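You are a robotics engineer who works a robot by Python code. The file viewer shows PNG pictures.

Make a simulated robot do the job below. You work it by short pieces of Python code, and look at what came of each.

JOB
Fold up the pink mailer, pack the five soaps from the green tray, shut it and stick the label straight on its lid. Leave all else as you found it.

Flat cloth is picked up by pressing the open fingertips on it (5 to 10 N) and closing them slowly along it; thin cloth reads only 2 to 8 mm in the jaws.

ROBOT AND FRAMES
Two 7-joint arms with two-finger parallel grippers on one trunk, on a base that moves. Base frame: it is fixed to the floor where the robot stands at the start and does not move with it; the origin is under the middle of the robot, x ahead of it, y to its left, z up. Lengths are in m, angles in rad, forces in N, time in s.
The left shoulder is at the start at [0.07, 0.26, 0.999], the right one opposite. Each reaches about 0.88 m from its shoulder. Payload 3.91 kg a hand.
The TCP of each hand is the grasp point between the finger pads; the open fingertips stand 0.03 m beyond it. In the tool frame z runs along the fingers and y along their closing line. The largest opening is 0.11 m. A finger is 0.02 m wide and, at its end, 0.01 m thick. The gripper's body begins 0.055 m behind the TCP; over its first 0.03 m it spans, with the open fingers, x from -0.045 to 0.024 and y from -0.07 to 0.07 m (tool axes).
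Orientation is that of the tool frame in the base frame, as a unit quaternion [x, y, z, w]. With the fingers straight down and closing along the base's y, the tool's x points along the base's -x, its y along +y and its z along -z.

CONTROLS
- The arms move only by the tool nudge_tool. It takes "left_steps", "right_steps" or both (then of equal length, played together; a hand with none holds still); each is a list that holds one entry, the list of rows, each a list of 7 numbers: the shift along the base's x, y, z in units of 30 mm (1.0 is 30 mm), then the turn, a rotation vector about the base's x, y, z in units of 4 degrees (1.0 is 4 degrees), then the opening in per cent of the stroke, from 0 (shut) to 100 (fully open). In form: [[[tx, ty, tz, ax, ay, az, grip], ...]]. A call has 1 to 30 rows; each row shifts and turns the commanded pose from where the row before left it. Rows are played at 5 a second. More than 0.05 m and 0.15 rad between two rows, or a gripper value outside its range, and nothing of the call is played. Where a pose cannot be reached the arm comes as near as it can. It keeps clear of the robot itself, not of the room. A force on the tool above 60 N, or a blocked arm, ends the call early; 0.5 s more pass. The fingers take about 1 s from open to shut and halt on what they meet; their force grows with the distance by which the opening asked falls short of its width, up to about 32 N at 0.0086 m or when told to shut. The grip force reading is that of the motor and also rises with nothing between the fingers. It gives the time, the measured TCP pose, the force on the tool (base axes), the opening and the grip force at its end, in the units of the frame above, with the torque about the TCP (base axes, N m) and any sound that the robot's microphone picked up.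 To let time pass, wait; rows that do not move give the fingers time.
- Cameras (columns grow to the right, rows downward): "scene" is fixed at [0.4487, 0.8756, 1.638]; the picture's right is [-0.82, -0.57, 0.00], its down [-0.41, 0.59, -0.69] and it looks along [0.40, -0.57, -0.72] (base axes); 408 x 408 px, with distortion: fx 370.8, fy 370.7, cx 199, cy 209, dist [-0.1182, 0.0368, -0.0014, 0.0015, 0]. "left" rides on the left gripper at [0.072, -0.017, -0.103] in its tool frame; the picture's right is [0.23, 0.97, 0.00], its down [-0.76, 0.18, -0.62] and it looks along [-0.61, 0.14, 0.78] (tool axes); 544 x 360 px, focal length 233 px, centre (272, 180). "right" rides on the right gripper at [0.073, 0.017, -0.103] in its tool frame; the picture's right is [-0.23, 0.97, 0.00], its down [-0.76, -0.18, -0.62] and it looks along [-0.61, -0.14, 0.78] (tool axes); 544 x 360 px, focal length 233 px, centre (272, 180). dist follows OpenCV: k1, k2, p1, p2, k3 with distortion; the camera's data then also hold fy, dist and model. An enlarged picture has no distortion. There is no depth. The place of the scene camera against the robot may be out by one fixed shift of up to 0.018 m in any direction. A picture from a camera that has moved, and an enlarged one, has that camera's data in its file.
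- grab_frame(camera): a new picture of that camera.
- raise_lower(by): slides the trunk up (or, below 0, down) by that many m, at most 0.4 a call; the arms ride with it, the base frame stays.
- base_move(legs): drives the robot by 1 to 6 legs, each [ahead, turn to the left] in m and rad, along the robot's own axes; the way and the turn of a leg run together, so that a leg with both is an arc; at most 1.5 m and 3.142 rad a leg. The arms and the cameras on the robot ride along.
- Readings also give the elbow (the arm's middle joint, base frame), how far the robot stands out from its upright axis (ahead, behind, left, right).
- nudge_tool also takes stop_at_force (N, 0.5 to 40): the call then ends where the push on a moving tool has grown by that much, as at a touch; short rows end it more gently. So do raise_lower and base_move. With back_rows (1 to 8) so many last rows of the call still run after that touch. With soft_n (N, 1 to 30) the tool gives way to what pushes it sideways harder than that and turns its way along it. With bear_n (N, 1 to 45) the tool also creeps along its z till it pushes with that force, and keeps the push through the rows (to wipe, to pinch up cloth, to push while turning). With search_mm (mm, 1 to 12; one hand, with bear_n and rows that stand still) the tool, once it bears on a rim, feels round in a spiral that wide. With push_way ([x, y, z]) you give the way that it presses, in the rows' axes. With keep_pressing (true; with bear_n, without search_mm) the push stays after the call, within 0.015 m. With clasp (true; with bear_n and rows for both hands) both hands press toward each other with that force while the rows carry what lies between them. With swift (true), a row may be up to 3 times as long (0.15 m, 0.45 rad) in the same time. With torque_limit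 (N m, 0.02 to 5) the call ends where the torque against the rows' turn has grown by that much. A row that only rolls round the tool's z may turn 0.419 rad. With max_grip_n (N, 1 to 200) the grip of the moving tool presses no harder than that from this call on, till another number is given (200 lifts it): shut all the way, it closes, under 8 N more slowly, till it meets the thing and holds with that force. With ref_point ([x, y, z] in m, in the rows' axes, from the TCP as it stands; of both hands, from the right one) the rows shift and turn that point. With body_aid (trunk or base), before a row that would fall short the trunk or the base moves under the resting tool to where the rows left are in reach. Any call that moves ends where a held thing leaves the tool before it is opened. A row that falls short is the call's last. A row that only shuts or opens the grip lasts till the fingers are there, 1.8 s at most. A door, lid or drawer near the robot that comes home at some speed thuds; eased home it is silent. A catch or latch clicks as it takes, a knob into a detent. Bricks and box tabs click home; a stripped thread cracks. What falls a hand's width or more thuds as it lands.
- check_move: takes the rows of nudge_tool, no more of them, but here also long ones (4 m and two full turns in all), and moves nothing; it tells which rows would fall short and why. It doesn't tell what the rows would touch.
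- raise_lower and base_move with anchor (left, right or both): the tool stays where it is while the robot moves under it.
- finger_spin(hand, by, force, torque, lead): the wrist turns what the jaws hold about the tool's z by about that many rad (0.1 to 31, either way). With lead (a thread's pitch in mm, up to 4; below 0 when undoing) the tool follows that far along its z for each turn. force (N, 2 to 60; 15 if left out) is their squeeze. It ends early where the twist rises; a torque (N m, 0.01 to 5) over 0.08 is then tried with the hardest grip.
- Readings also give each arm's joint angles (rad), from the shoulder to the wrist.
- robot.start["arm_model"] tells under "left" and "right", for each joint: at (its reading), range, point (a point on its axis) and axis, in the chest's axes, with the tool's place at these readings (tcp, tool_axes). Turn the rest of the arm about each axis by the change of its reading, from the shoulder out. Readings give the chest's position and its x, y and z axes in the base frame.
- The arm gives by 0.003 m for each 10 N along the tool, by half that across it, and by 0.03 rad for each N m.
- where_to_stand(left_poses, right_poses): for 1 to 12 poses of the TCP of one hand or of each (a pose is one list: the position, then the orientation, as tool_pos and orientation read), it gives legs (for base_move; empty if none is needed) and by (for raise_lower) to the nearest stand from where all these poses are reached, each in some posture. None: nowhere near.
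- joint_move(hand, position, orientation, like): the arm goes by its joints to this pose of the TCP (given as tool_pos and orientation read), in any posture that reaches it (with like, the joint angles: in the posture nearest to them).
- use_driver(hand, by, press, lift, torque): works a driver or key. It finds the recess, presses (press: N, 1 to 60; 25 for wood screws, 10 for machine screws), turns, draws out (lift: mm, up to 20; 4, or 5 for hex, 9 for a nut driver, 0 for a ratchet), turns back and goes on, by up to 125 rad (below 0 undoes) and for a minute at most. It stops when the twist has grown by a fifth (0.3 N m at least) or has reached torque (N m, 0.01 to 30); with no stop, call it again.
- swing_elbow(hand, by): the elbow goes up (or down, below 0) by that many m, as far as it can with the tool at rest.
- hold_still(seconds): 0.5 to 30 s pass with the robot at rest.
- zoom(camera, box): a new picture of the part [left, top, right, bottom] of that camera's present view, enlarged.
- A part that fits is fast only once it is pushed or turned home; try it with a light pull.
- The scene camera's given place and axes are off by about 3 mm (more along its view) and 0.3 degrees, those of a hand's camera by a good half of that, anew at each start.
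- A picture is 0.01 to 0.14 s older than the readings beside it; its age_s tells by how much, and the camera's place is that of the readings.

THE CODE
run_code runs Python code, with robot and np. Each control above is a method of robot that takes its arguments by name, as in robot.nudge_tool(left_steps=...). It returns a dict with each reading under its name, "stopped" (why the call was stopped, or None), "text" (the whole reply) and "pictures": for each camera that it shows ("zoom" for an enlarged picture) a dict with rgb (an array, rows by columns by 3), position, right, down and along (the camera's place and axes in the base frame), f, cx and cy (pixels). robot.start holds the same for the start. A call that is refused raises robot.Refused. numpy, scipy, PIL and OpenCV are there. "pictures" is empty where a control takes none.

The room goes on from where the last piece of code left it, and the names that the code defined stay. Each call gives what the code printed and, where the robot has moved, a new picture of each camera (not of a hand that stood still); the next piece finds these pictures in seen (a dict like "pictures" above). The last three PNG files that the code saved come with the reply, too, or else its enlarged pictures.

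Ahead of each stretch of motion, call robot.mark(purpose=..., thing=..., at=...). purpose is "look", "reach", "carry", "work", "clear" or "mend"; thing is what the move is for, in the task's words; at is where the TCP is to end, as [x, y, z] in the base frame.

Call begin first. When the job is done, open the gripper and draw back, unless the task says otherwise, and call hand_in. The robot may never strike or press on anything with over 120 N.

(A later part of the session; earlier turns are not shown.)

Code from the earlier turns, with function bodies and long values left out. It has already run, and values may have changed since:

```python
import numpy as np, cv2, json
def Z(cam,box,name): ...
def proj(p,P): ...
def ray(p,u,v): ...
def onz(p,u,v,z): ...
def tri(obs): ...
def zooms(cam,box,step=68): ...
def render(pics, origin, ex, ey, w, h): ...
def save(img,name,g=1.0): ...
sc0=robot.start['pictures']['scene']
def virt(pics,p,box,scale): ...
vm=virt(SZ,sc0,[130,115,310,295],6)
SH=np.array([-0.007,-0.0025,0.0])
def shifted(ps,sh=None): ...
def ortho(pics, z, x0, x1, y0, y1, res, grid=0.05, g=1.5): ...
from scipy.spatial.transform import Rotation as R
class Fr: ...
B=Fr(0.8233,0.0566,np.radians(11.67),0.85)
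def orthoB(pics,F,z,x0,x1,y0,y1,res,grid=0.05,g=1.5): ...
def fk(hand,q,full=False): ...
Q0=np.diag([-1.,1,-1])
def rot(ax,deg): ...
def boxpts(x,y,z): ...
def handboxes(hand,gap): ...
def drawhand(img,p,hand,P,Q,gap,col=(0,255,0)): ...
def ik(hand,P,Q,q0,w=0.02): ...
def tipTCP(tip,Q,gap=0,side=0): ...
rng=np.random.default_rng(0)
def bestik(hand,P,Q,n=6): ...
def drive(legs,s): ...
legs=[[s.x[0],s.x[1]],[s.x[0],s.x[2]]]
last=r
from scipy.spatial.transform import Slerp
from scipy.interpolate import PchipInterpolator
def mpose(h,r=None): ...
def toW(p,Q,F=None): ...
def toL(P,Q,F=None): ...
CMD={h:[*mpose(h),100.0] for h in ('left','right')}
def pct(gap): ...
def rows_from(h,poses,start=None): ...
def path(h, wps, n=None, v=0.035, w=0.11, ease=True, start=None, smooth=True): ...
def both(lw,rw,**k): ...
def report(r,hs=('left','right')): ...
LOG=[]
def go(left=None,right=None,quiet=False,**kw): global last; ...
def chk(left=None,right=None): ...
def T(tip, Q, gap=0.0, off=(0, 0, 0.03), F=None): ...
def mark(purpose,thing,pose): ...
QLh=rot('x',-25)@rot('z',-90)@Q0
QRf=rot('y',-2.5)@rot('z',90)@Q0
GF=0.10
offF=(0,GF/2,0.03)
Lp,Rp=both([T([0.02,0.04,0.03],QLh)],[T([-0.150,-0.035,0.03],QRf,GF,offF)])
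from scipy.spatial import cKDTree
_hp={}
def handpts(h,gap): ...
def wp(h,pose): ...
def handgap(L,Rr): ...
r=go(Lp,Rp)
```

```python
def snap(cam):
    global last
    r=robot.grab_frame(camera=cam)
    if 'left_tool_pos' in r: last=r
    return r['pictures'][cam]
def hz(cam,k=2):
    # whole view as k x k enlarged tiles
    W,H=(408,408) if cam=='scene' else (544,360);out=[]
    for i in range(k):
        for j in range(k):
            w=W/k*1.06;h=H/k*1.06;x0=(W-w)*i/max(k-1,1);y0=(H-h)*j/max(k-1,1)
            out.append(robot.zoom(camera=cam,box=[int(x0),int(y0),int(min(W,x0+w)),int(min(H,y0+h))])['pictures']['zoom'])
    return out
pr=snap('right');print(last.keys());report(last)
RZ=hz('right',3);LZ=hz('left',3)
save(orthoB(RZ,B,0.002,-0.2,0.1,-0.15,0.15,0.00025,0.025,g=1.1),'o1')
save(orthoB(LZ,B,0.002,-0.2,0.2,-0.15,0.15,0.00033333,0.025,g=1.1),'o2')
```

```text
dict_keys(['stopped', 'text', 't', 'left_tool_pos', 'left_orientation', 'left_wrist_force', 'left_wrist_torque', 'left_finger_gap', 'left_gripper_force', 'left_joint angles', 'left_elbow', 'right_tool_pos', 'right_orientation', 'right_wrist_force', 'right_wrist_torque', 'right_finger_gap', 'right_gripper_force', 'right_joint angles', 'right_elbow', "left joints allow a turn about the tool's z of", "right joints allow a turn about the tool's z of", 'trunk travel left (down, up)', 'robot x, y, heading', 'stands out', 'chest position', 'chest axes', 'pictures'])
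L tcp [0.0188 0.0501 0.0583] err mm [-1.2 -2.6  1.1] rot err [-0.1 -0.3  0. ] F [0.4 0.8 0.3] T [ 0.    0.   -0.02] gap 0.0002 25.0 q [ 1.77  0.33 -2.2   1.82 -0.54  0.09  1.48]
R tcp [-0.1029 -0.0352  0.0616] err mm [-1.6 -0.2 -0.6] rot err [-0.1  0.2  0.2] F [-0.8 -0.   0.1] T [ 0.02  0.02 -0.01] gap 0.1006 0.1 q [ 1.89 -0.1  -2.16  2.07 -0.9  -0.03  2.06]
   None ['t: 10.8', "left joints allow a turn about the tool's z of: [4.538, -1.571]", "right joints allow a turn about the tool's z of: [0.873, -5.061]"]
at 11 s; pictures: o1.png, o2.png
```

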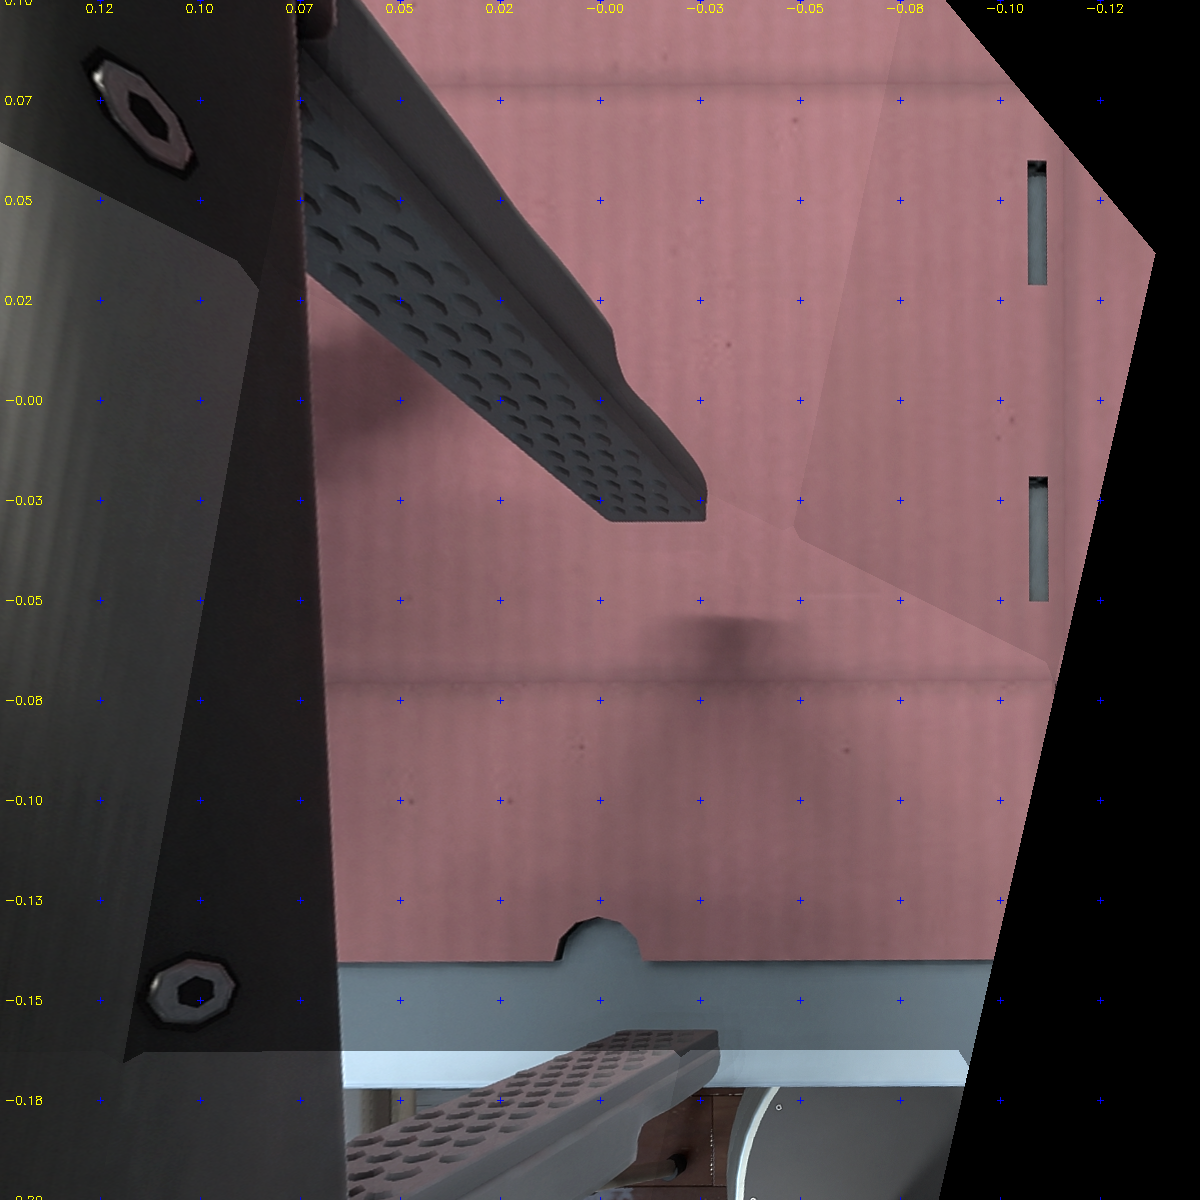

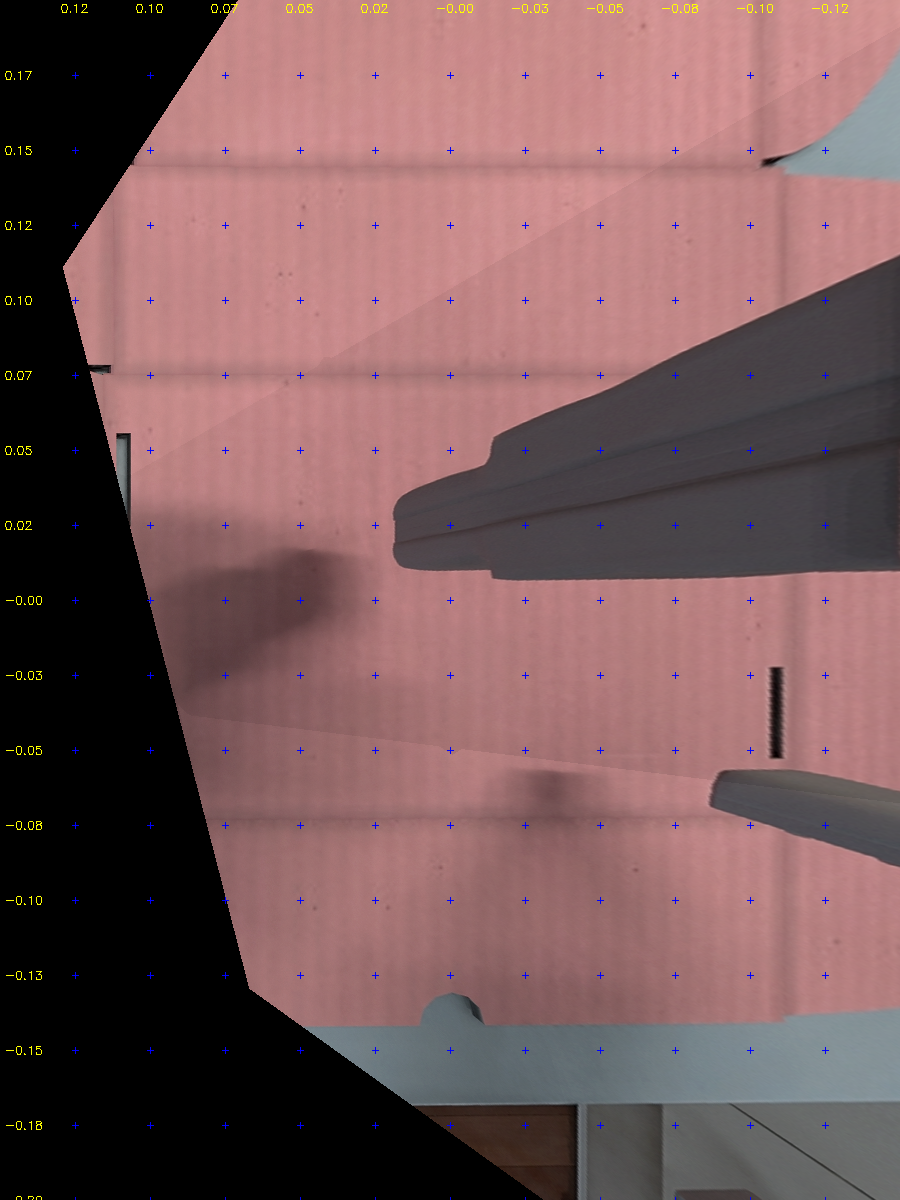

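```python
B=Fr(*B.w([0.003,0,0])[:2],B.th,0.85)
for h in CMD: CMD[h][0],CMD[h][1]=mpose(h)
Lp,Rp=both([T([0.017,0.04,0.010],QLh)],[T([-0.1485,-0.035,0.005],QRf,GF,offF)],v=0.008)
mark('reach','front wall of the pink mailer',Rp[-1])
r=go(Lp,Rp)
def still(h,n): return [tuple(CMD[h])]*n
robot.mark(purpose='work',thing='base of the pink mailer (hold it down)',at=[float(v) for v in T([0.017,0.04,0.006],QLh)[0]])
r=go(still('left',8),None,bear_n=15,push_way=[0,0,-1],keep_pressing=True)
def rel(h,d,n=1,g=None):
    P,Q,g0=CMD[h];d=B.R@np.array(d,float)
    return [(P+d*(i+1)/n,Q,g0 if g is None else g) for i in range(n)]
mark('reach','front wall of the pink mailer',T([-0.1485,-0.035,0.0],QRf,GF,offF))
r=go(None,rel('right',[0,0,-0.009],12),stop_at_force=2.5)
def tip(h,off=(0,0,0.03)):
    P,Q=mpose(h);return B.l(P+Q@np.array(off))
print(tip('right',offF),tip('left'));report(last)
```

```text
L tcp [0.0166 0.0528 0.0366] err mm [-0.4  0.2 -0.6] rot err [ 0.  -0.2  0.1] F [-0.4  0.1  0.4] T [0.   0.   0.04] gap 0.0002 24.3 q [ 1.7   0.34 -2.18  1.79 -0.56  0.06  1.43]
R tcp [-0.0983 -0.0353  0.0375] err mm [ 1.6 -0.3  0.3] rot err [ 0.1 -0.1  0.1] F [ 0.2  0.7 -0.1] T [-0.   -0.05  0.01] gap 0.1006 0.0 q [ 1.83 -0.11 -2.21  2.02 -0.88 -0.07  2.03]
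   None ['t: 12.0', "left joints allow a turn about the tool's z of: [4.538, -1.745]", "right joints allow a turn about the tool's z of: [1.047, -5.061]"]
L tcp [0.0169 0.0535 0.0337] err mm [-0.1  0.8 -3.5] rot err [-0.1  0.1  0. ] F [-1.7  3.3 16.9] T [-0.03  0.02  0.03] gap 0.0002 25.3 q [ 1.69  0.34 -2.18  1.77 -0.56  0.07  1.43]
   None ['t: 13.8', "left joints allow a turn about the tool's z of: [4.538, -1.745]"]
R tcp [-0.1007 -0.0338  0.0324] err mm [-0.8  1.2  4.2] rot err [-0.1 -0.1  0.2] F [ 0.4 -0.4  2.4] T [-0.03  0.06  0.09] gap 0.1005 0.1 q [ 1.82 -0.12 -2.22  2.01 -0.88 -0.08  2.02]
   stopped in row 9 (right hand): the force on the tool changed by as much as was asked; the commanded pose now lies on the row's line, as far along as the tool got ['t: 16.1', "right joints allow a turn about the tool's z of: [1.047, -5.061]", "stopped in row 9 (right hand): the force on the tool changed by as much as was asked; the commanded pose now lies on the row's line, as far along as the tool got"]
[-0.14925387 -0.03406084  0.00016572] [0.01688239 0.04074038 0.00653672]
L tcp [0.0169 0.0535 0.0337] err mm [0. 0. 0.] rot err [-0.1  0.1  0. ] F [-0.7  3.1 16.2] T [-0.01  0.01  0.02] gap 0.0002 25.4 q [ 1.69  0.34 -2.18  1.77 -0.56  0.07  1.42]
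R tcp [-0.1007 -0.0338  0.0324] err mm [0. 0. 0.] rot err [-0.1 -0.1  0.2] F [ 0.4 -0.4  2.4] T [-0.03  0.06  0.09] gap 0.1005 0.1 q [ 1.82 -0.12 -2.22  2.01 -0.88 -0.08  2.02]
   stopped in row 9 (right hand): the force on the tool changed by as much as was asked; the commanded pose now lies on the row's line, as far along as the tool got ['t: 16.1', "right joints allow a turn about the tool's z of: [1.047, -5.061]", "stopped in row 9 (right hand): the force on the tool changed by as much as was asked; the commanded pose now lies on the row's line, as far along as the tool got"]
at 16 s; pictures: scene, right, left
```

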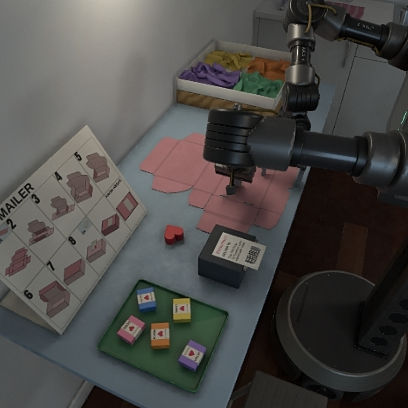

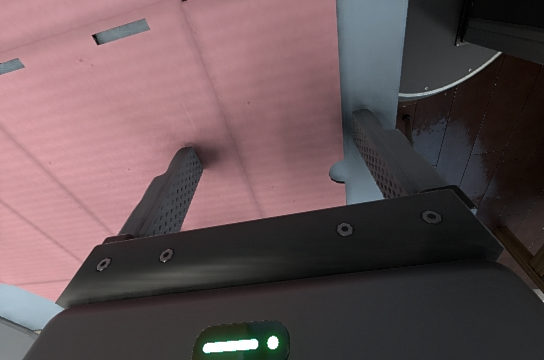

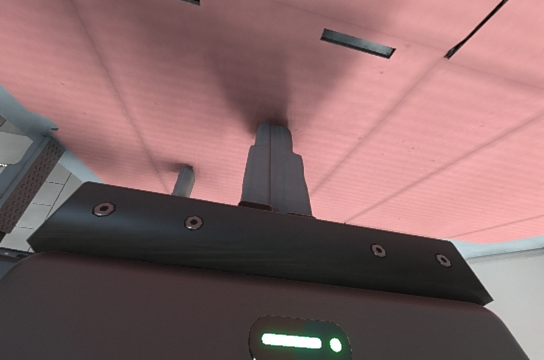

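```python
mark('work','front wall of the pink mailer',T([-0.143,-0.035,0.0],QRf,GF,offF))
P,Q,g=CMD['right']
ps=[(P+B.R@np.array([0.001*(i+1) if i<3 else 0.003+0.0006*(i-2),0,0.0004]),Q,g) for i in range(13)]
r=go(None,ps,stop_at_force=4.0)
print(tip('right',offF),tip('left'));report(last)
z=robot.zoom(camera='right',box=[300,80,420,200])
```

```text
R tcp [-0.0943 -0.0361  0.0338] err mm [-2.6 -2.2  1. ] rot err [ 0.1 -0.1  0.2] F [-0.8  0.8  0.9] T [ 0.02 -0.01  0.01] gap 0.1007 0.3 q [ 1.82 -0.1  -2.22  2.   -0.88 -0.07  2.  ]
   stopped in row 13 (right hand): the force on the tool changed by as much as was asked; the commanded pose now lies on the row's line, as far along as the tool got ['t: 19.2', "right joints allow a turn about the tool's z of: [1.047, -5.061]", "stopped in row 13 (right hand): the force on the tool changed by as much as was asked; the commanded pose now lies on the row's line, as far along as the tool got"]
[-0.14286528 -0.03620985  0.00155149] [0.0171355  0.04075677 0.00655599]
L tcp [0.0171 0.0535 0.0337] err mm [0.2 0.1 0. ] rot err [-0.2  0.   0. ] F [-0.8  1.8 15. ] T [-0.01  0.01  0.02] gap 0.0002 24.7 q [ 1.69  0.34 -2.18  1.77 -0.56  0.07  1.42]
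R tcp [-0.0943 -0.0361  0.0338] err mm [0. 0. 0.] rot err [ 0.1 -0.1  0.2] F [-0.8  0.8  0.9] T [ 0.02 -0.01  0.01] gap 0.1007 0.3 q [ 1.82 -0.1  -2.22  2.   -0.88 -0.07  2.  ]
   stopped in row 13 (right hand): the force on the tool changed by as much as was asked; the commanded pose now lies on the row's line, as far along as the tool got ['t: 19.2', "right joints allow a turn about the tool's z of: [1.047, -5.061]", "stopped in row 13 (right hand): the force on the tool changed by as much as was asked; the commanded pose now lies on the row's line, as far along as the tool got"]
at 19 s; pictures: scene, right, 180_zoom.png
```

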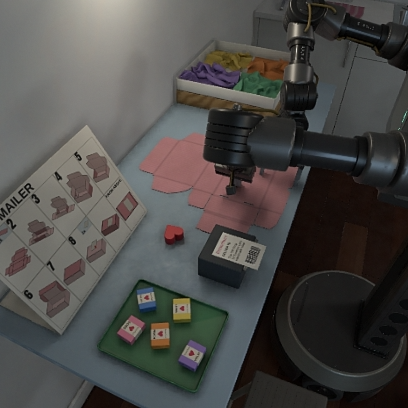

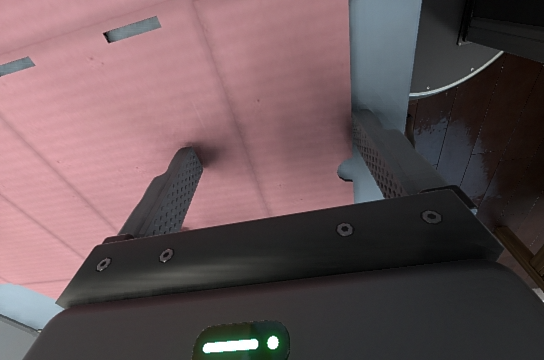

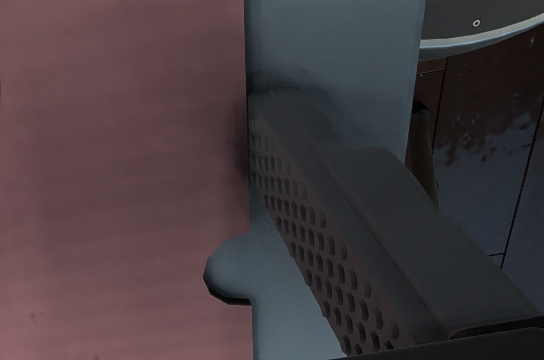

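```python
def arcF(th,r,psi=2.5,y=-0.036,hx=-0.0740,hz=0.0006):
    t=np.radians(th)
    return T([hx-r*np.cos(t),y,hz+r*np.sin(t)],rot('y',-psi)@rot('z',90)@Q0,GF,offF)
mark('work','front wall of the pink mailer',arcF(20,0.067))
P,Q,g=CMD['right']
ps=[(P+B.R@np.array(d),Q,g) for d in ([0,0,-0.001],[0.0007,0,-0.0011],[0.0014,0,-0.0011],[0.0014,0,-0.0011])]
r=go(None,ps);print(tip('right',offF))
```

```text
R tcp [-0.0937 -0.035   0.0327] err mm [-0.9  1.1  0. ] rot err [0.  0.1 0.1] F [-1.8 -0.5  0.9] T [-0.03  0.16  0.02] gap 0.1016 1.7 q [ 1.82 -0.1  -2.22  1.99 -0.88 -0.06  1.99]
   None ['t: 20.1', "right joints allow a turn about the tool's z of: [1.047, -5.061]"]
[-0.14247001 -0.03504933  0.00066515]
at 20 s; pictures: scene
```

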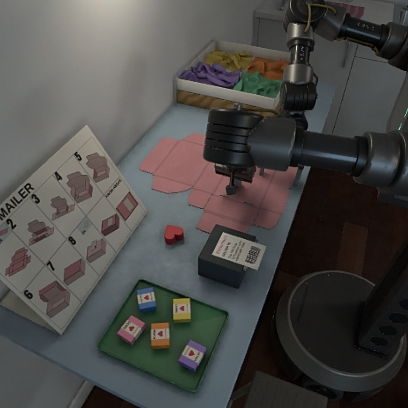

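```python
ps=[arcF(0,0.0663,y=-0.035)]+[arcF(t,0.0660,2.5+t*0.2,y=-0.035) for t in (1.5,4,8,13,19,25,30)]
r=go(None,ps);print(tip('right',offF));report(last,['left'])
z=robot.zoom(camera='scene',box=[220,130,320,230])
```

```text
R tcp [-0.0841 -0.0339  0.0711] err mm [2.  1.1 0.4] rot err [ 0.1 -0.1  0.1] F [-0.2  0.9  0.8] T [-0.01  0.02  0.03] gap 0.1009 0.0 q [ 1.91 -0.11 -2.17  2.07 -0.93 -0.11  2.08]
   None ['t: 22.7', "right joints allow a turn about the tool's z of: [0.873, -5.061]"]
[-0.12905147 -0.03394288  0.03392142]
L tcp [0.0175 0.0536 0.0337] err mm [0.5 0.1 0. ] rot err [-0.2  0.   0. ] F [ 0.3  2.6 15.1] T [0.01 0.02 0.02] gap 0.0002 24.9 q [ 1.69  0.34 -2.18  1.77 -0.56  0.07  1.42]
   None ['t: 22.7', "right joints allow a turn about the tool's z of: [0.873, -5.061]"]
at 23 s; pictures: scene, right, 185_zoom.png
```

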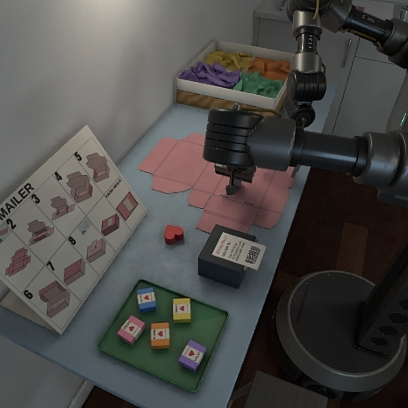

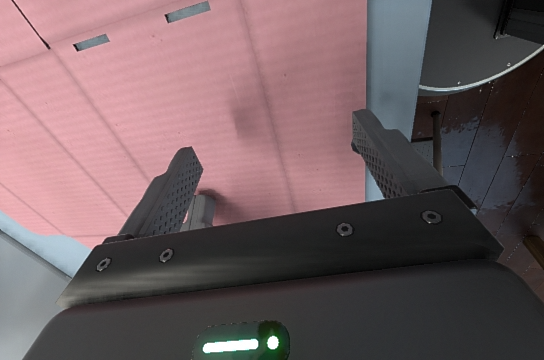

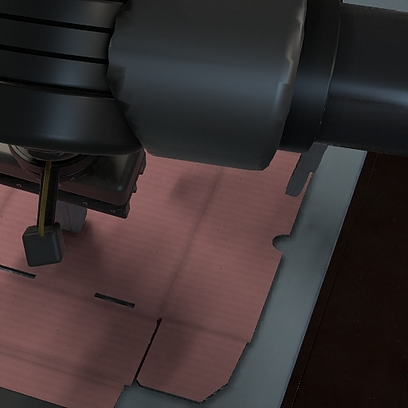

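```python
def sview(box,scale=6,name='sv',g=1.8):
    l,t,r_,b=box
    zs=zooms('scene',[max(l-4,0),max(t-4,0),r_+4,b+4])
    v=virt(shifted(zs),dict(sc0,position=sc0['position']+SH),box,scale)
    if name: save(v['rgb'],name,g)
    return v
def hview(cam,name=None,g=1.2,k=3,scale=2.5,box=[0,0,544,300]):
    zs=hz(cam,k);p=dict(zs[0],f=233.4,cx=272.,cy=180.)
    v=virt(zs,p,box,scale)
    save(v['rgb'],name or cam,g)
    return v
vs=sview([230,130,320,250],10);vr=hview('right');vl=hview('left')
```

```text
at 23 s; pictures: sv.png, right.png, left.png
```

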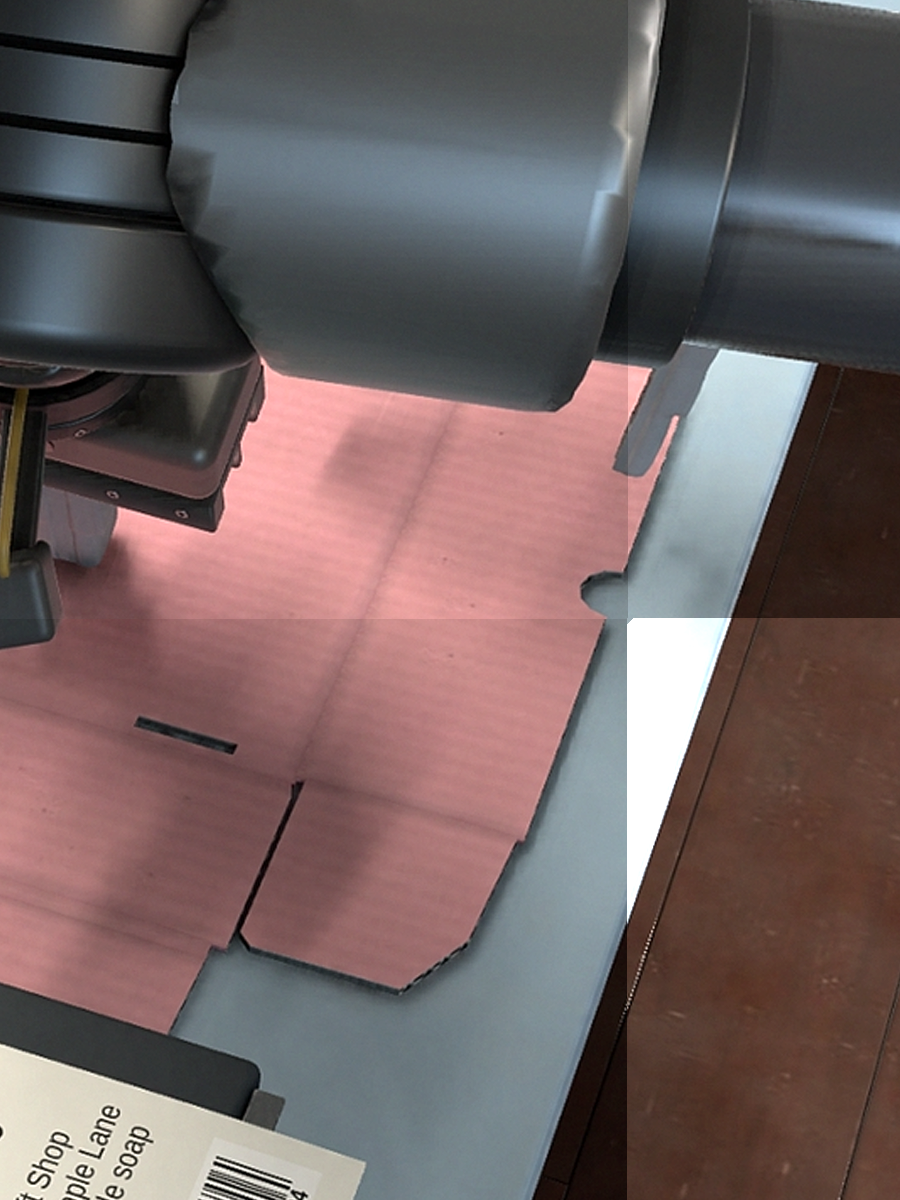

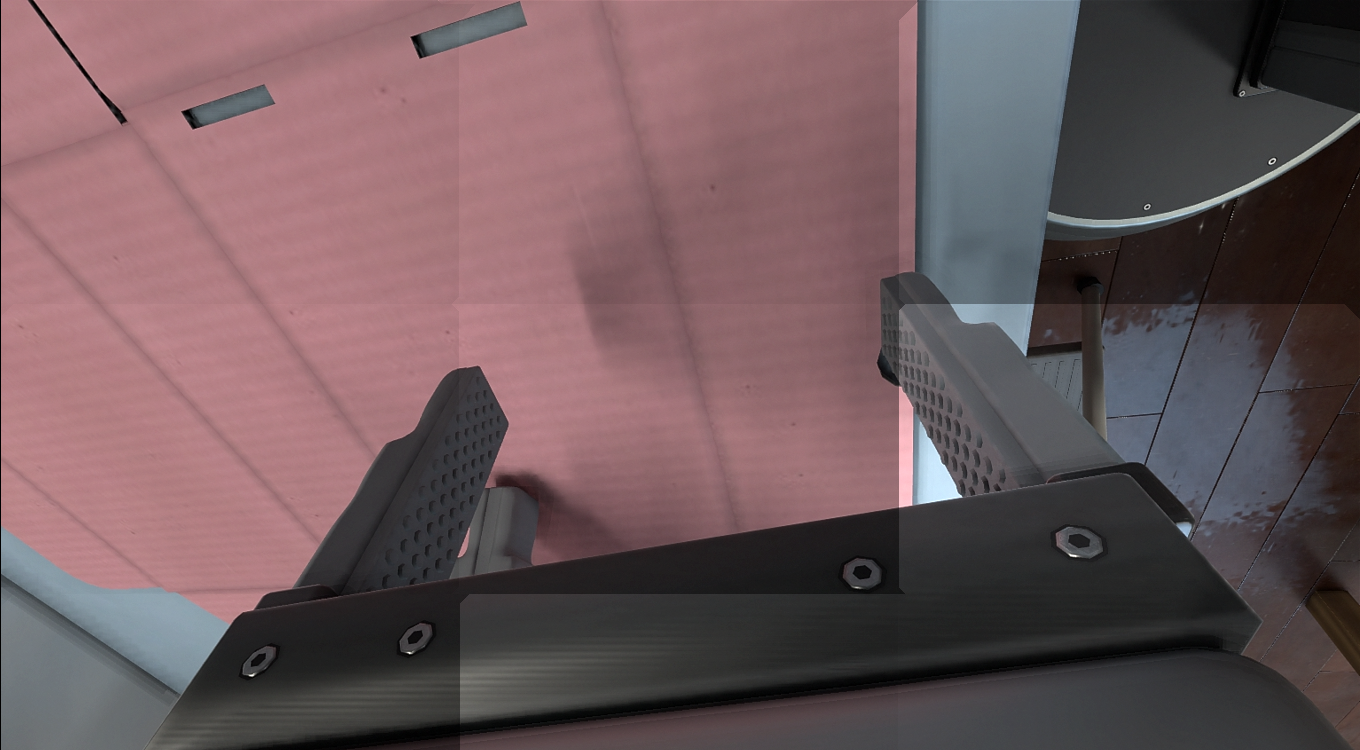

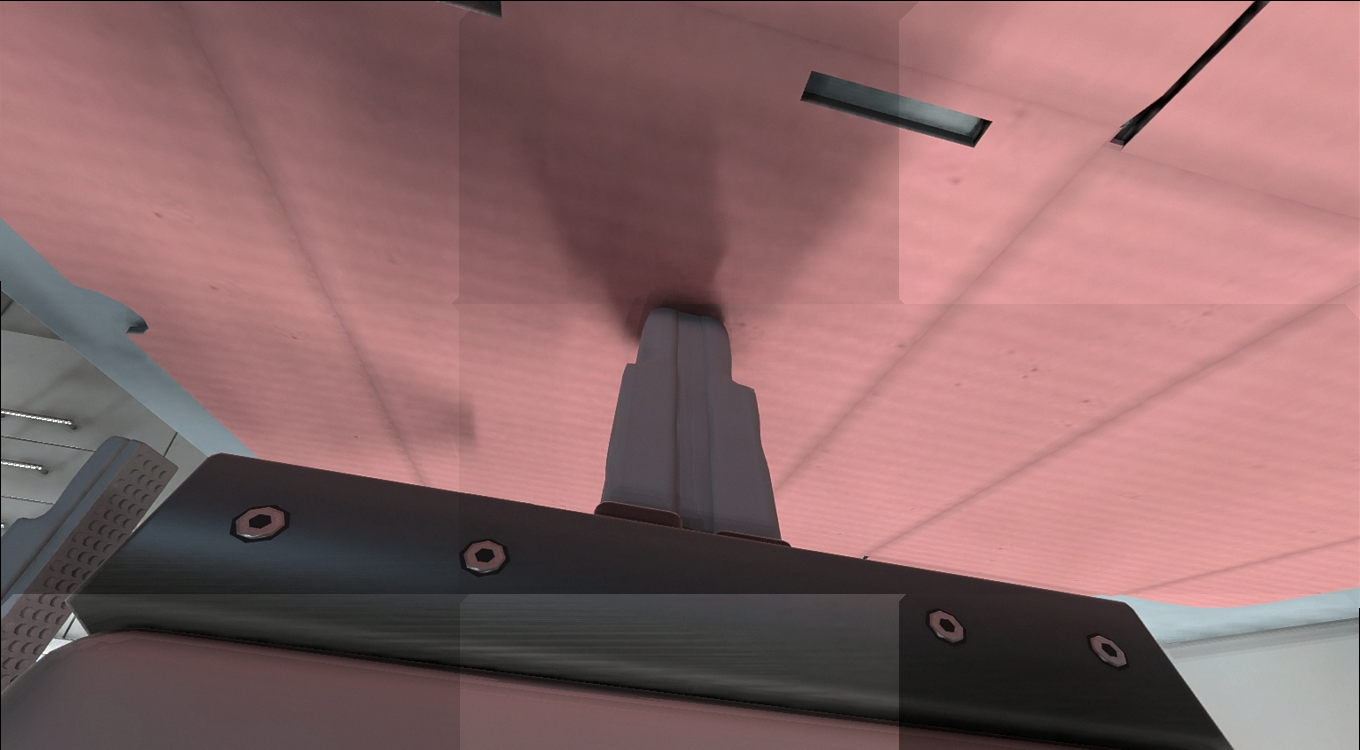

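```python
print(B.l(onz(vs,302,781,0.8525)),B.l(onz(vs,526,840,0.8525)),B.l(onz(shifted([vm])[0],782,561,0.8525)),B.l(onz(shifted([vm])[0],917,600,0.8525)))
mark('mend','front wall of the pink mailer',arcF(12,0.065))
ps=path('right',[T([-0.146,-0.035,0.018],rot('y',-4)@rot('z',90)@Q0,GF,offF),T([-0.1485,-0.035,0.0005],QRf,GF,offF)],v=0.012)
ps+=[T([x,-0.035,0.0003],QRf,GF,offF) for x in (-0.1465,-0.1435,-0.141,-0.139,-0.139)]
r=go(None,ps);print(tip('right',offF))
ps=[arcF(t,0.0648,2.5+t*0.6,y=-0.035) for t in (2,5,9,12,12,12)]
r=go(None,ps);print(tip('right',offF));report(last,['left'])
z=robot.zoom(camera='scene',box=[250,150,320,220])
```

```text
[-0.07874599  0.11357604  0.0025    ] [-0.1451154   0.11075686  0.0025    ] [-0.07957744  0.11498792  0.0025    ] [-0.14672649  0.11434952  0.0025    ]
R tcp [-0.0905 -0.0343  0.031 ] err mm [-0.2  0.7 -1.5] rot err [0.2 0.3 0.4] F [-7.8  0.4  2.5] T [ 0.    0.35 -0.04] gap 0.1024 3.6 q [ 1.81 -0.1  -2.22  1.97 -0.88 -0.06  1.97]
   None ['t: 24.8', "right joints allow a turn about the tool's z of: [1.047, -5.061]"]
[-0.13934864 -0.03450277 -0.00091296]
R tcp [-0.0956 -0.0366  0.0513] err mm [-2.5 -1.6 -0.8] rot err [0.2 0.1 0.1] F [-6.2 -0.5 -3. ] T [-0.09  0.09  0.09] gap 0.1021 2.7 q [ 1.86 -0.13 -2.18  2.08 -0.96 -0.18  2.11]
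   None ['t: 26.3', "right joints allow a turn about the tool's z of: [0.873, -5.061]"]
[-0.13989429 -0.03657701  0.01335283]
L tcp [0.0181 0.0531 0.0342] err mm [ 1.2 -0.3  0.5] rot err [-0.2 -0.4  0.3] F [ 3.5  1.8 14.3] T [-0.   -0.07  0.03] gap 0.0002 25.1 q [ 1.69  0.34 -2.18  1.78 -0.56  0.06  1.43]
   None ['t: 26.3', "right joints allow a turn about the tool's z of: [0.873, -5.061]"]
at 26 s; pictures: scene, right, 211_zoom.png
```

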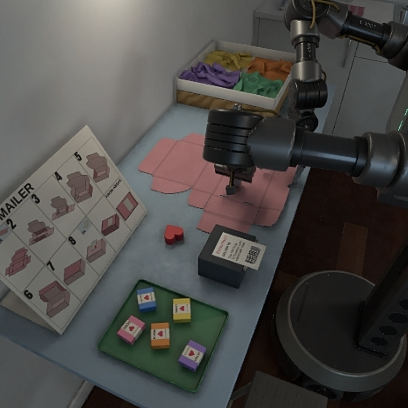

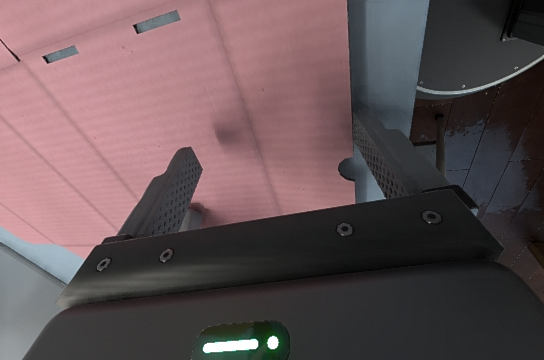

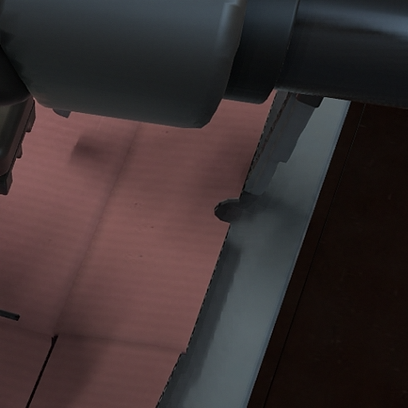

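```python
mark('work','front wall of the pink mailer',arcF(55,0.060,22))
ps=[arcF(t,r_,p,y=-0.035,hx=-0.0735) for t,r_,p in ((15,0.0648,12),(20,0.0646,15),(27,0.0644,18),(35,0.064,20),(43,0.063,22),(50,0.061,22),(55,0.058,22),(55,0.058,22),(55,0.058,22),(55,0.058,22))]
r=go(None,ps);print(tip('right',offF));report(last,['left'])
z=robot.zoom(camera='scene',box=[230,140,320,230])
```

```text
R tcp [-0.0713 -0.0344  0.0941] err mm [ 0.4  0.6 -0.6] rot err [0.1 0.5 0.2] F [-5.4  0.5  0. ] T [-0.02  0.25  0.01] gap 0.1018 2.8 q [ 1.93 -0.17 -2.12  2.16 -1.11 -0.3   2.25]
   None ['t: 28.3', "right joints allow a turn about the tool's z of: [0.698, -5.236]"]
[-0.10681549 -0.03450458  0.04787775]
L tcp [0.0191 0.053  0.0335] err mm [ 2.2 -0.4 -0.2] rot err [-0.4 -0.5  0.3] F [ 4.1  0.5 14.7] T [-0.06 -0.13  0.06] gap 0.0002 24.7 q [ 1.68  0.34 -2.18  1.77 -0.56  0.06  1.42]
   None ['t: 28.3', "right joints allow a turn about the tool's z of: [0.698, -5.236]"]
at 28 s; pictures: scene, right, 214_zoom.png
```

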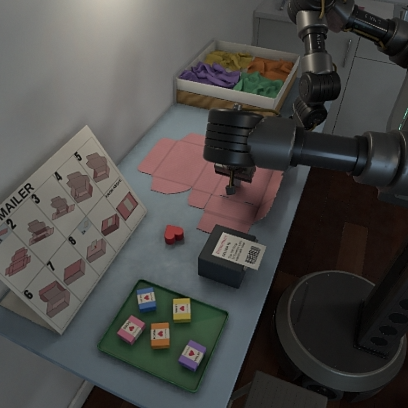

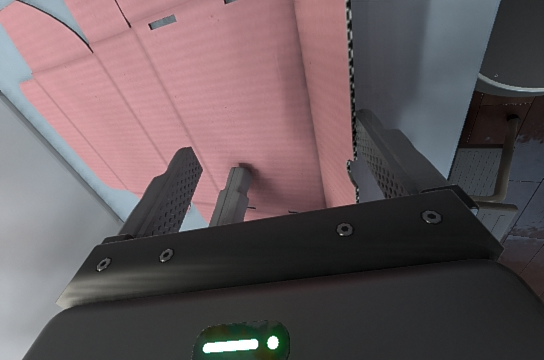

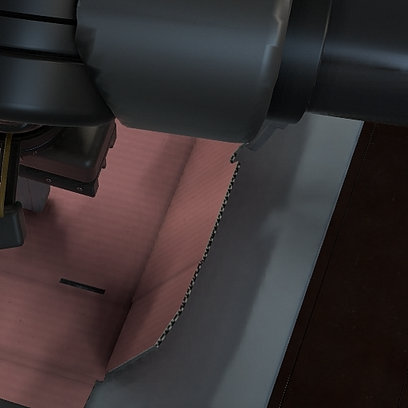

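```python
ps=[arcF(t,r_,p,y=-0.035,hx=-0.072) for t,r_,p in ((60,0.058,22),(68,0.056,21),(78,0.055,19),(88,0.055,17),(97,0.055,15),(103,0.055,13),(106,0.055,12),(106,0.055,12),(106,0.055,12))]
print([round(handgap(CMD['left'],b),3) for b in ps]);chk(None,ps)
mark('work','front wall of the pink mailer',ps[-1])
r=go(None,ps);print(tip('right',offF));report(last,['left'])
def wire(v,segs,col=(0,255,0),img=None,g=1.4):
    if img is None: img=np.clip(v['rgb']*g,0,255).astype(np.uint8)
    for s in segs:
        uv=proj(v,B.w(np.array(s)))
        cv2.polylines(img,[np.round(uv).astype(np.int32)],False,col,1,cv2.LINE_AA)
    return img
vs1=sview([230,140,310,230],10,'sv1');vr1=hview('right','right1')
ps=[arcF(t,0.055,12,y=-0.035,hx=-0.072) for t in (100,90,80,72,72)]
r=go(None,ps);print(tip('right',offF))
vs=sview([230,140,310,230],10)
```

```text
[np.float64(0.065), np.float64(0.061), np.float64(0.056), np.float64(0.053), np.float64(0.05), np.float64(0.048), np.float64(0.047), np.float64(0.047), np.float64(0.047)]
every row is in reach
R tcp [-0.0145 -0.0357  0.0937] err mm [-0.3 -0.7  0.5] rot err [ 0.5  0.4 -0.2] F [-4.2  1.1  0.7] T [0.02 0.18 0.03] gap 0.1015 1.4 q [ 1.89 -0.03 -2.1   1.88 -1.02 -0.05  1.86]
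   None ['t: 30.3', "right joints allow a turn about the tool's z of: [1.222, -5.061]"]
[-0.05738656 -0.03524854  0.0542377 ]
L tcp [0.0191 0.053  0.0335] err mm [ 2.2 -0.4 -0.2] rot err [-0.3 -0.3  0.2] F [ 3.7  1.1 14.3] T [-0.06 -0.09  0.  ] gap 0.0002 24.8 q [ 1.68  0.34 -2.18  1.77 -0.56  0.06  1.42]
   None ['t: 30.3', "right joints allow a turn about the tool's z of: [1.222, -5.061]"]
R tcp [-0.0449 -0.0356  0.0916] err mm [ 1.5 -0.6 -1. ] rot err [ 0.2 -0.1 -0.1] F [-0.6  0.5 -0.4] T [ 0.02 -0.06  0.01] gap 0.1012 0.5 q [ 1.89 -0.04 -2.08  2.   -1.05 -0.11  1.98]
   None ['t: 31.8', "right joints allow a turn about the tool's z of: [1.047, -5.061]"]
[-0.08745803 -0.03529705  0.05178395]
at 32 s; pictures: scene, right, sv1.png, right1.png, sv.png
```

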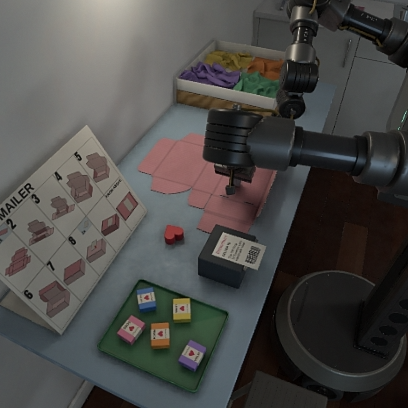

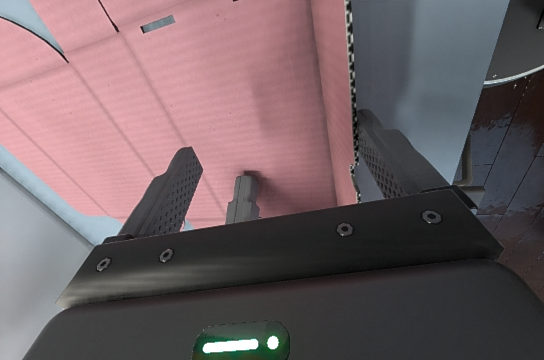

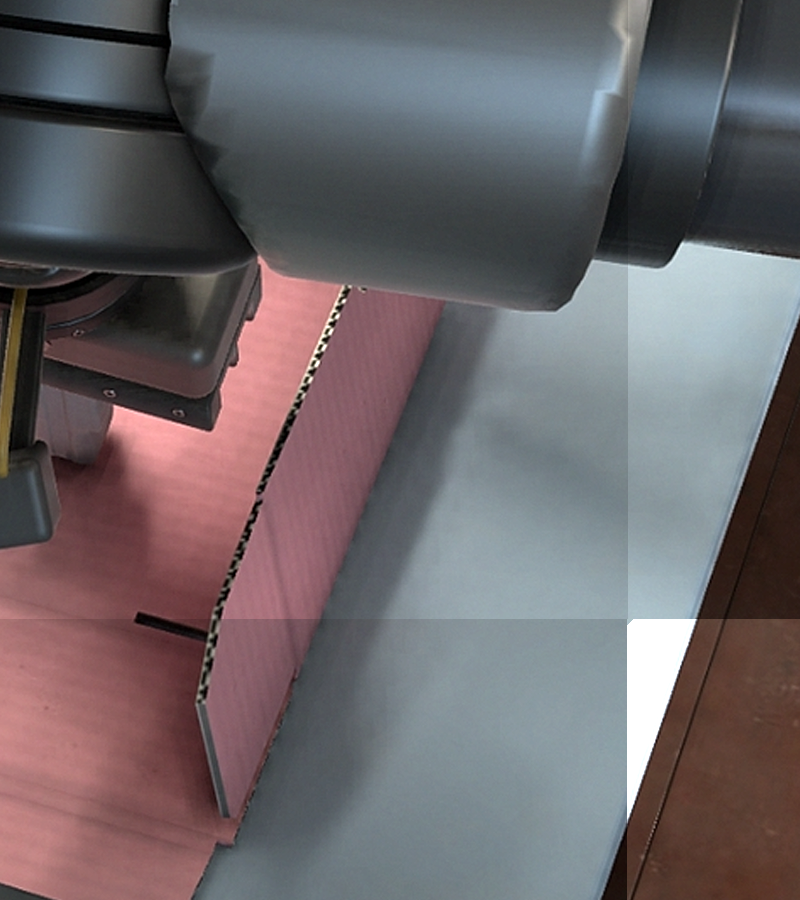

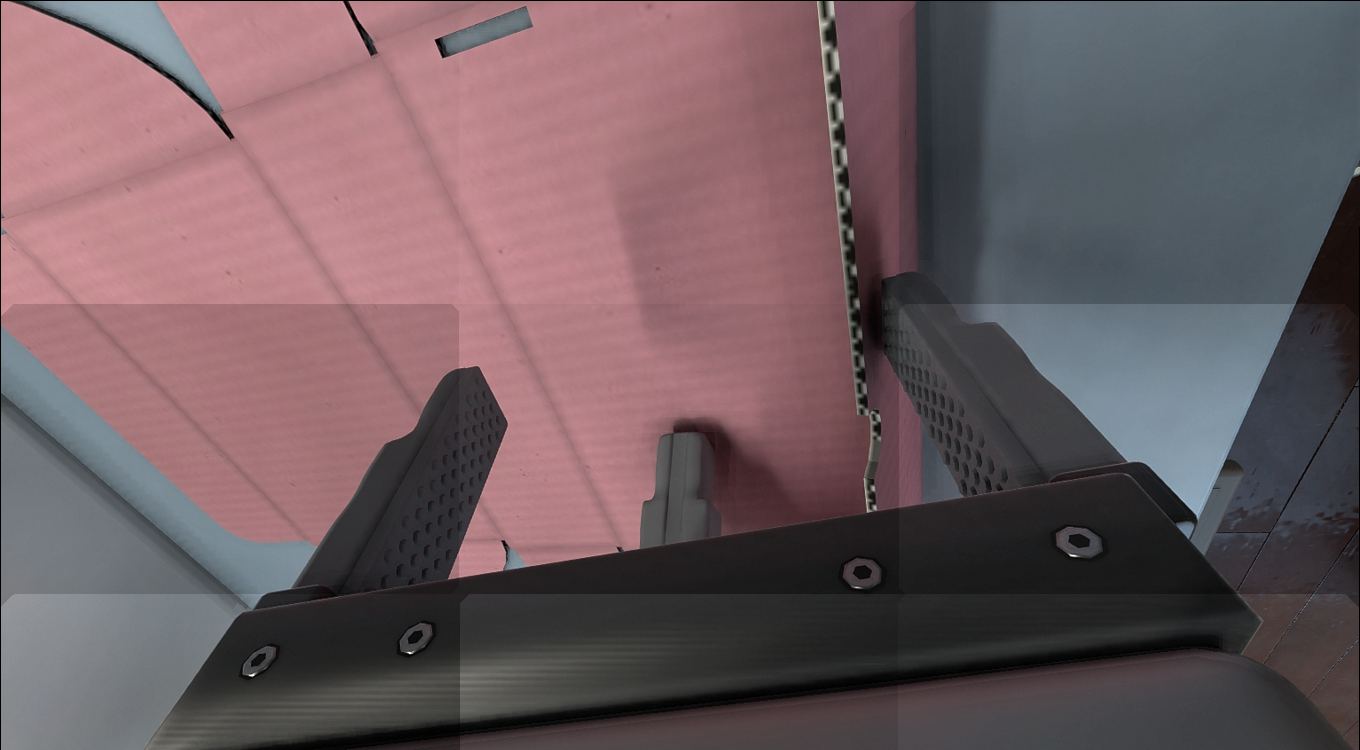

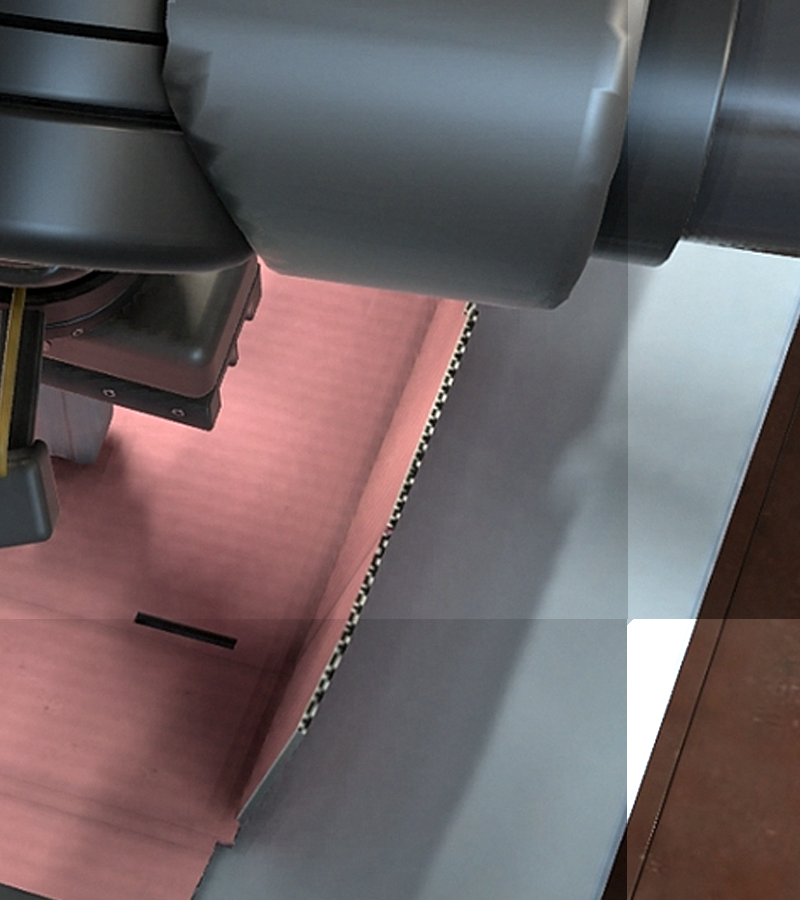

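```python
def onplane(p,u,v,ax,val,F=None):
    F=F or B
    d=ray(p,u,v)@F.R;o=F.l(p['position']);return o+d*(val-o[ax])/d[ax]
for v,uv in ((vs1,(260,497)),(vs,(388,530))):
    X=onplane(v,*uv,1,0.112);print(X.round(4))
for v,uv in ((vs1,(201,703)),(vs,(303,734))):
    X=onplane(v,*uv,1,0.181);print(X.round(4))
print(B.l(onz(vs,137,618,0.8515)),B.l(onz(vs,235,644,0.8515)),B.l(onz(vs,233,845,0.8515)))
ZM=0.0005 # mid-plane height in the box frame
def hinge(p,ax,deg):
    M=np.eye(4);M[:3,:3]=rot(ax,deg);M[:3,3]=np.array(p)-M[:3,:3]@np.array(p);return M
def model(A):
    g=lambda k:A.get(k,0);P={}
    def add(k,M,xy): P[k]=(np.c_[np.array(xy),np.full(len(xy),ZM),np.ones(len(xy))]@M.T)[:,:3]
    I=np.eye(4);a=0.0745
    add('base',I,[(-a,-.115),(-a,.115),(a,.115),(a,-.115)])
    Mf=hinge([-a,0,ZM],'y',g('f'));Mb=hinge([a,0,ZM],'y',-g('b'))
    add('f',Mf,[(-a,-.112),(-.143,-.112),(-.143,-.011),(-.132,0),(-.143,.011),(-.143,.112),(-a,.112)])
    add('b',Mb,[(a,-.112),(.1425,-.112),(.1425,.112),(a,.112)])
    Ml=Mb@hinge([.1425,0,ZM],'y',-g('l'))
    add('l',Ml,[(.1425,-.104),(.287,-.104),(.287,.104),(.1425,.104)])
    Mt=Ml@hinge([.287,0,ZM],'y',-g('t'))
    add('t',Mt,[(.287,-.099),(.331,-.099),(.344,-.094),(.349,-.081),(.349,.081),(.344,.094),(.331,.099),(.287,.099)])
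    for s,n in ((1,'L'),(-1,'R')):
        for sx,Mw,w in ((-1,Mf,'f'),(1,Mb,'b')):
            add('e'+w+n,Mw@hinge([0,s*.112,ZM],'x',s*g('e'+w+n)),[(sx*x,s*y) for x,y in [(.0772,.112),(.0772,.177),(.081,.181),(.1255,.181),(.138,.157),(.141,.112)]])
        add('d'+n,Ml@hinge([0,s*.104,ZM],'x',s*g('d'+n)),[(x,s*y) for x,y in [(.145,.104),(.147,.115),(.155,.128),(.168,.141),(.186,.153),(.206,.163),(.259,.163),(.279,.104)]])
        Mo=hinge([0,s*.115,ZM],'x',s*g('o'+n));add('o'+n,Mo,[(-.075,s*.115),(-.075,s*.184),(.075,s*.184),(.075,s*.115)])
        Ms=Mo@hinge([0,s*.184,ZM],'x',s*g('s'+n));add('s'+n,Ms,[(-.071,s*.184),(-.071,s*.191),(.071,s*.191),(.071,s*.184)])
        Mi=Ms@hinge([0,s*.191,ZM],'x',s*g('i'+n));add('i'+n,Mi,[(x,s*y) for x,y in [(-.071,.191),(-.068,.2575),(-.052,.2575),(-.05,.2605),(-.028,.2605),(-.026,.2575),(.026,.2575),(.028,.2605),(.05,.2605),(.052,.2575),(.068,.2575),(.071,.191)]])
        for sx in (1,-1): add('slot%d'%sx+n,I,[(sx*.0237,s*.1063),(sx*.0543,s*.1063),(sx*.0543,s*.111),(sx*.0237,s*.111)])
    return P
def overlay(v,A,name,g=1.4,keys=None):
    M=model(A);segs=[]
    for k,p in M.items():
        if keys and k not in keys: continue
        if ((B.w(p)-v['position'])@v['along']).min()>0.01: segs.append(np.vstack([p,p[:1]]))
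    save(wire(v,segs,g=g),name)
B=Fr(*B.w([0.001,0,0])[:2],B.th,0.85)
ANG={'f':78}
vr=hview('right');vl=hview('left')
overlay(vs,ANG,'a');overlay(vr,ANG,'b');overlay(vl,ANG,'c')
```

```text
[-0.0579  0.112   0.0675]
[-0.095   0.112   0.0687]
[-0.0642  0.181   0.0524]
[-0.0932  0.181   0.0522]
[-0.0257092   0.10695373  0.0015    ] [-0.05589067  0.10580047  0.0015    ] [-0.07932106  0.18205272  0.0015    ]
at 32 s; pictures: a.png, b.png, c.png
```

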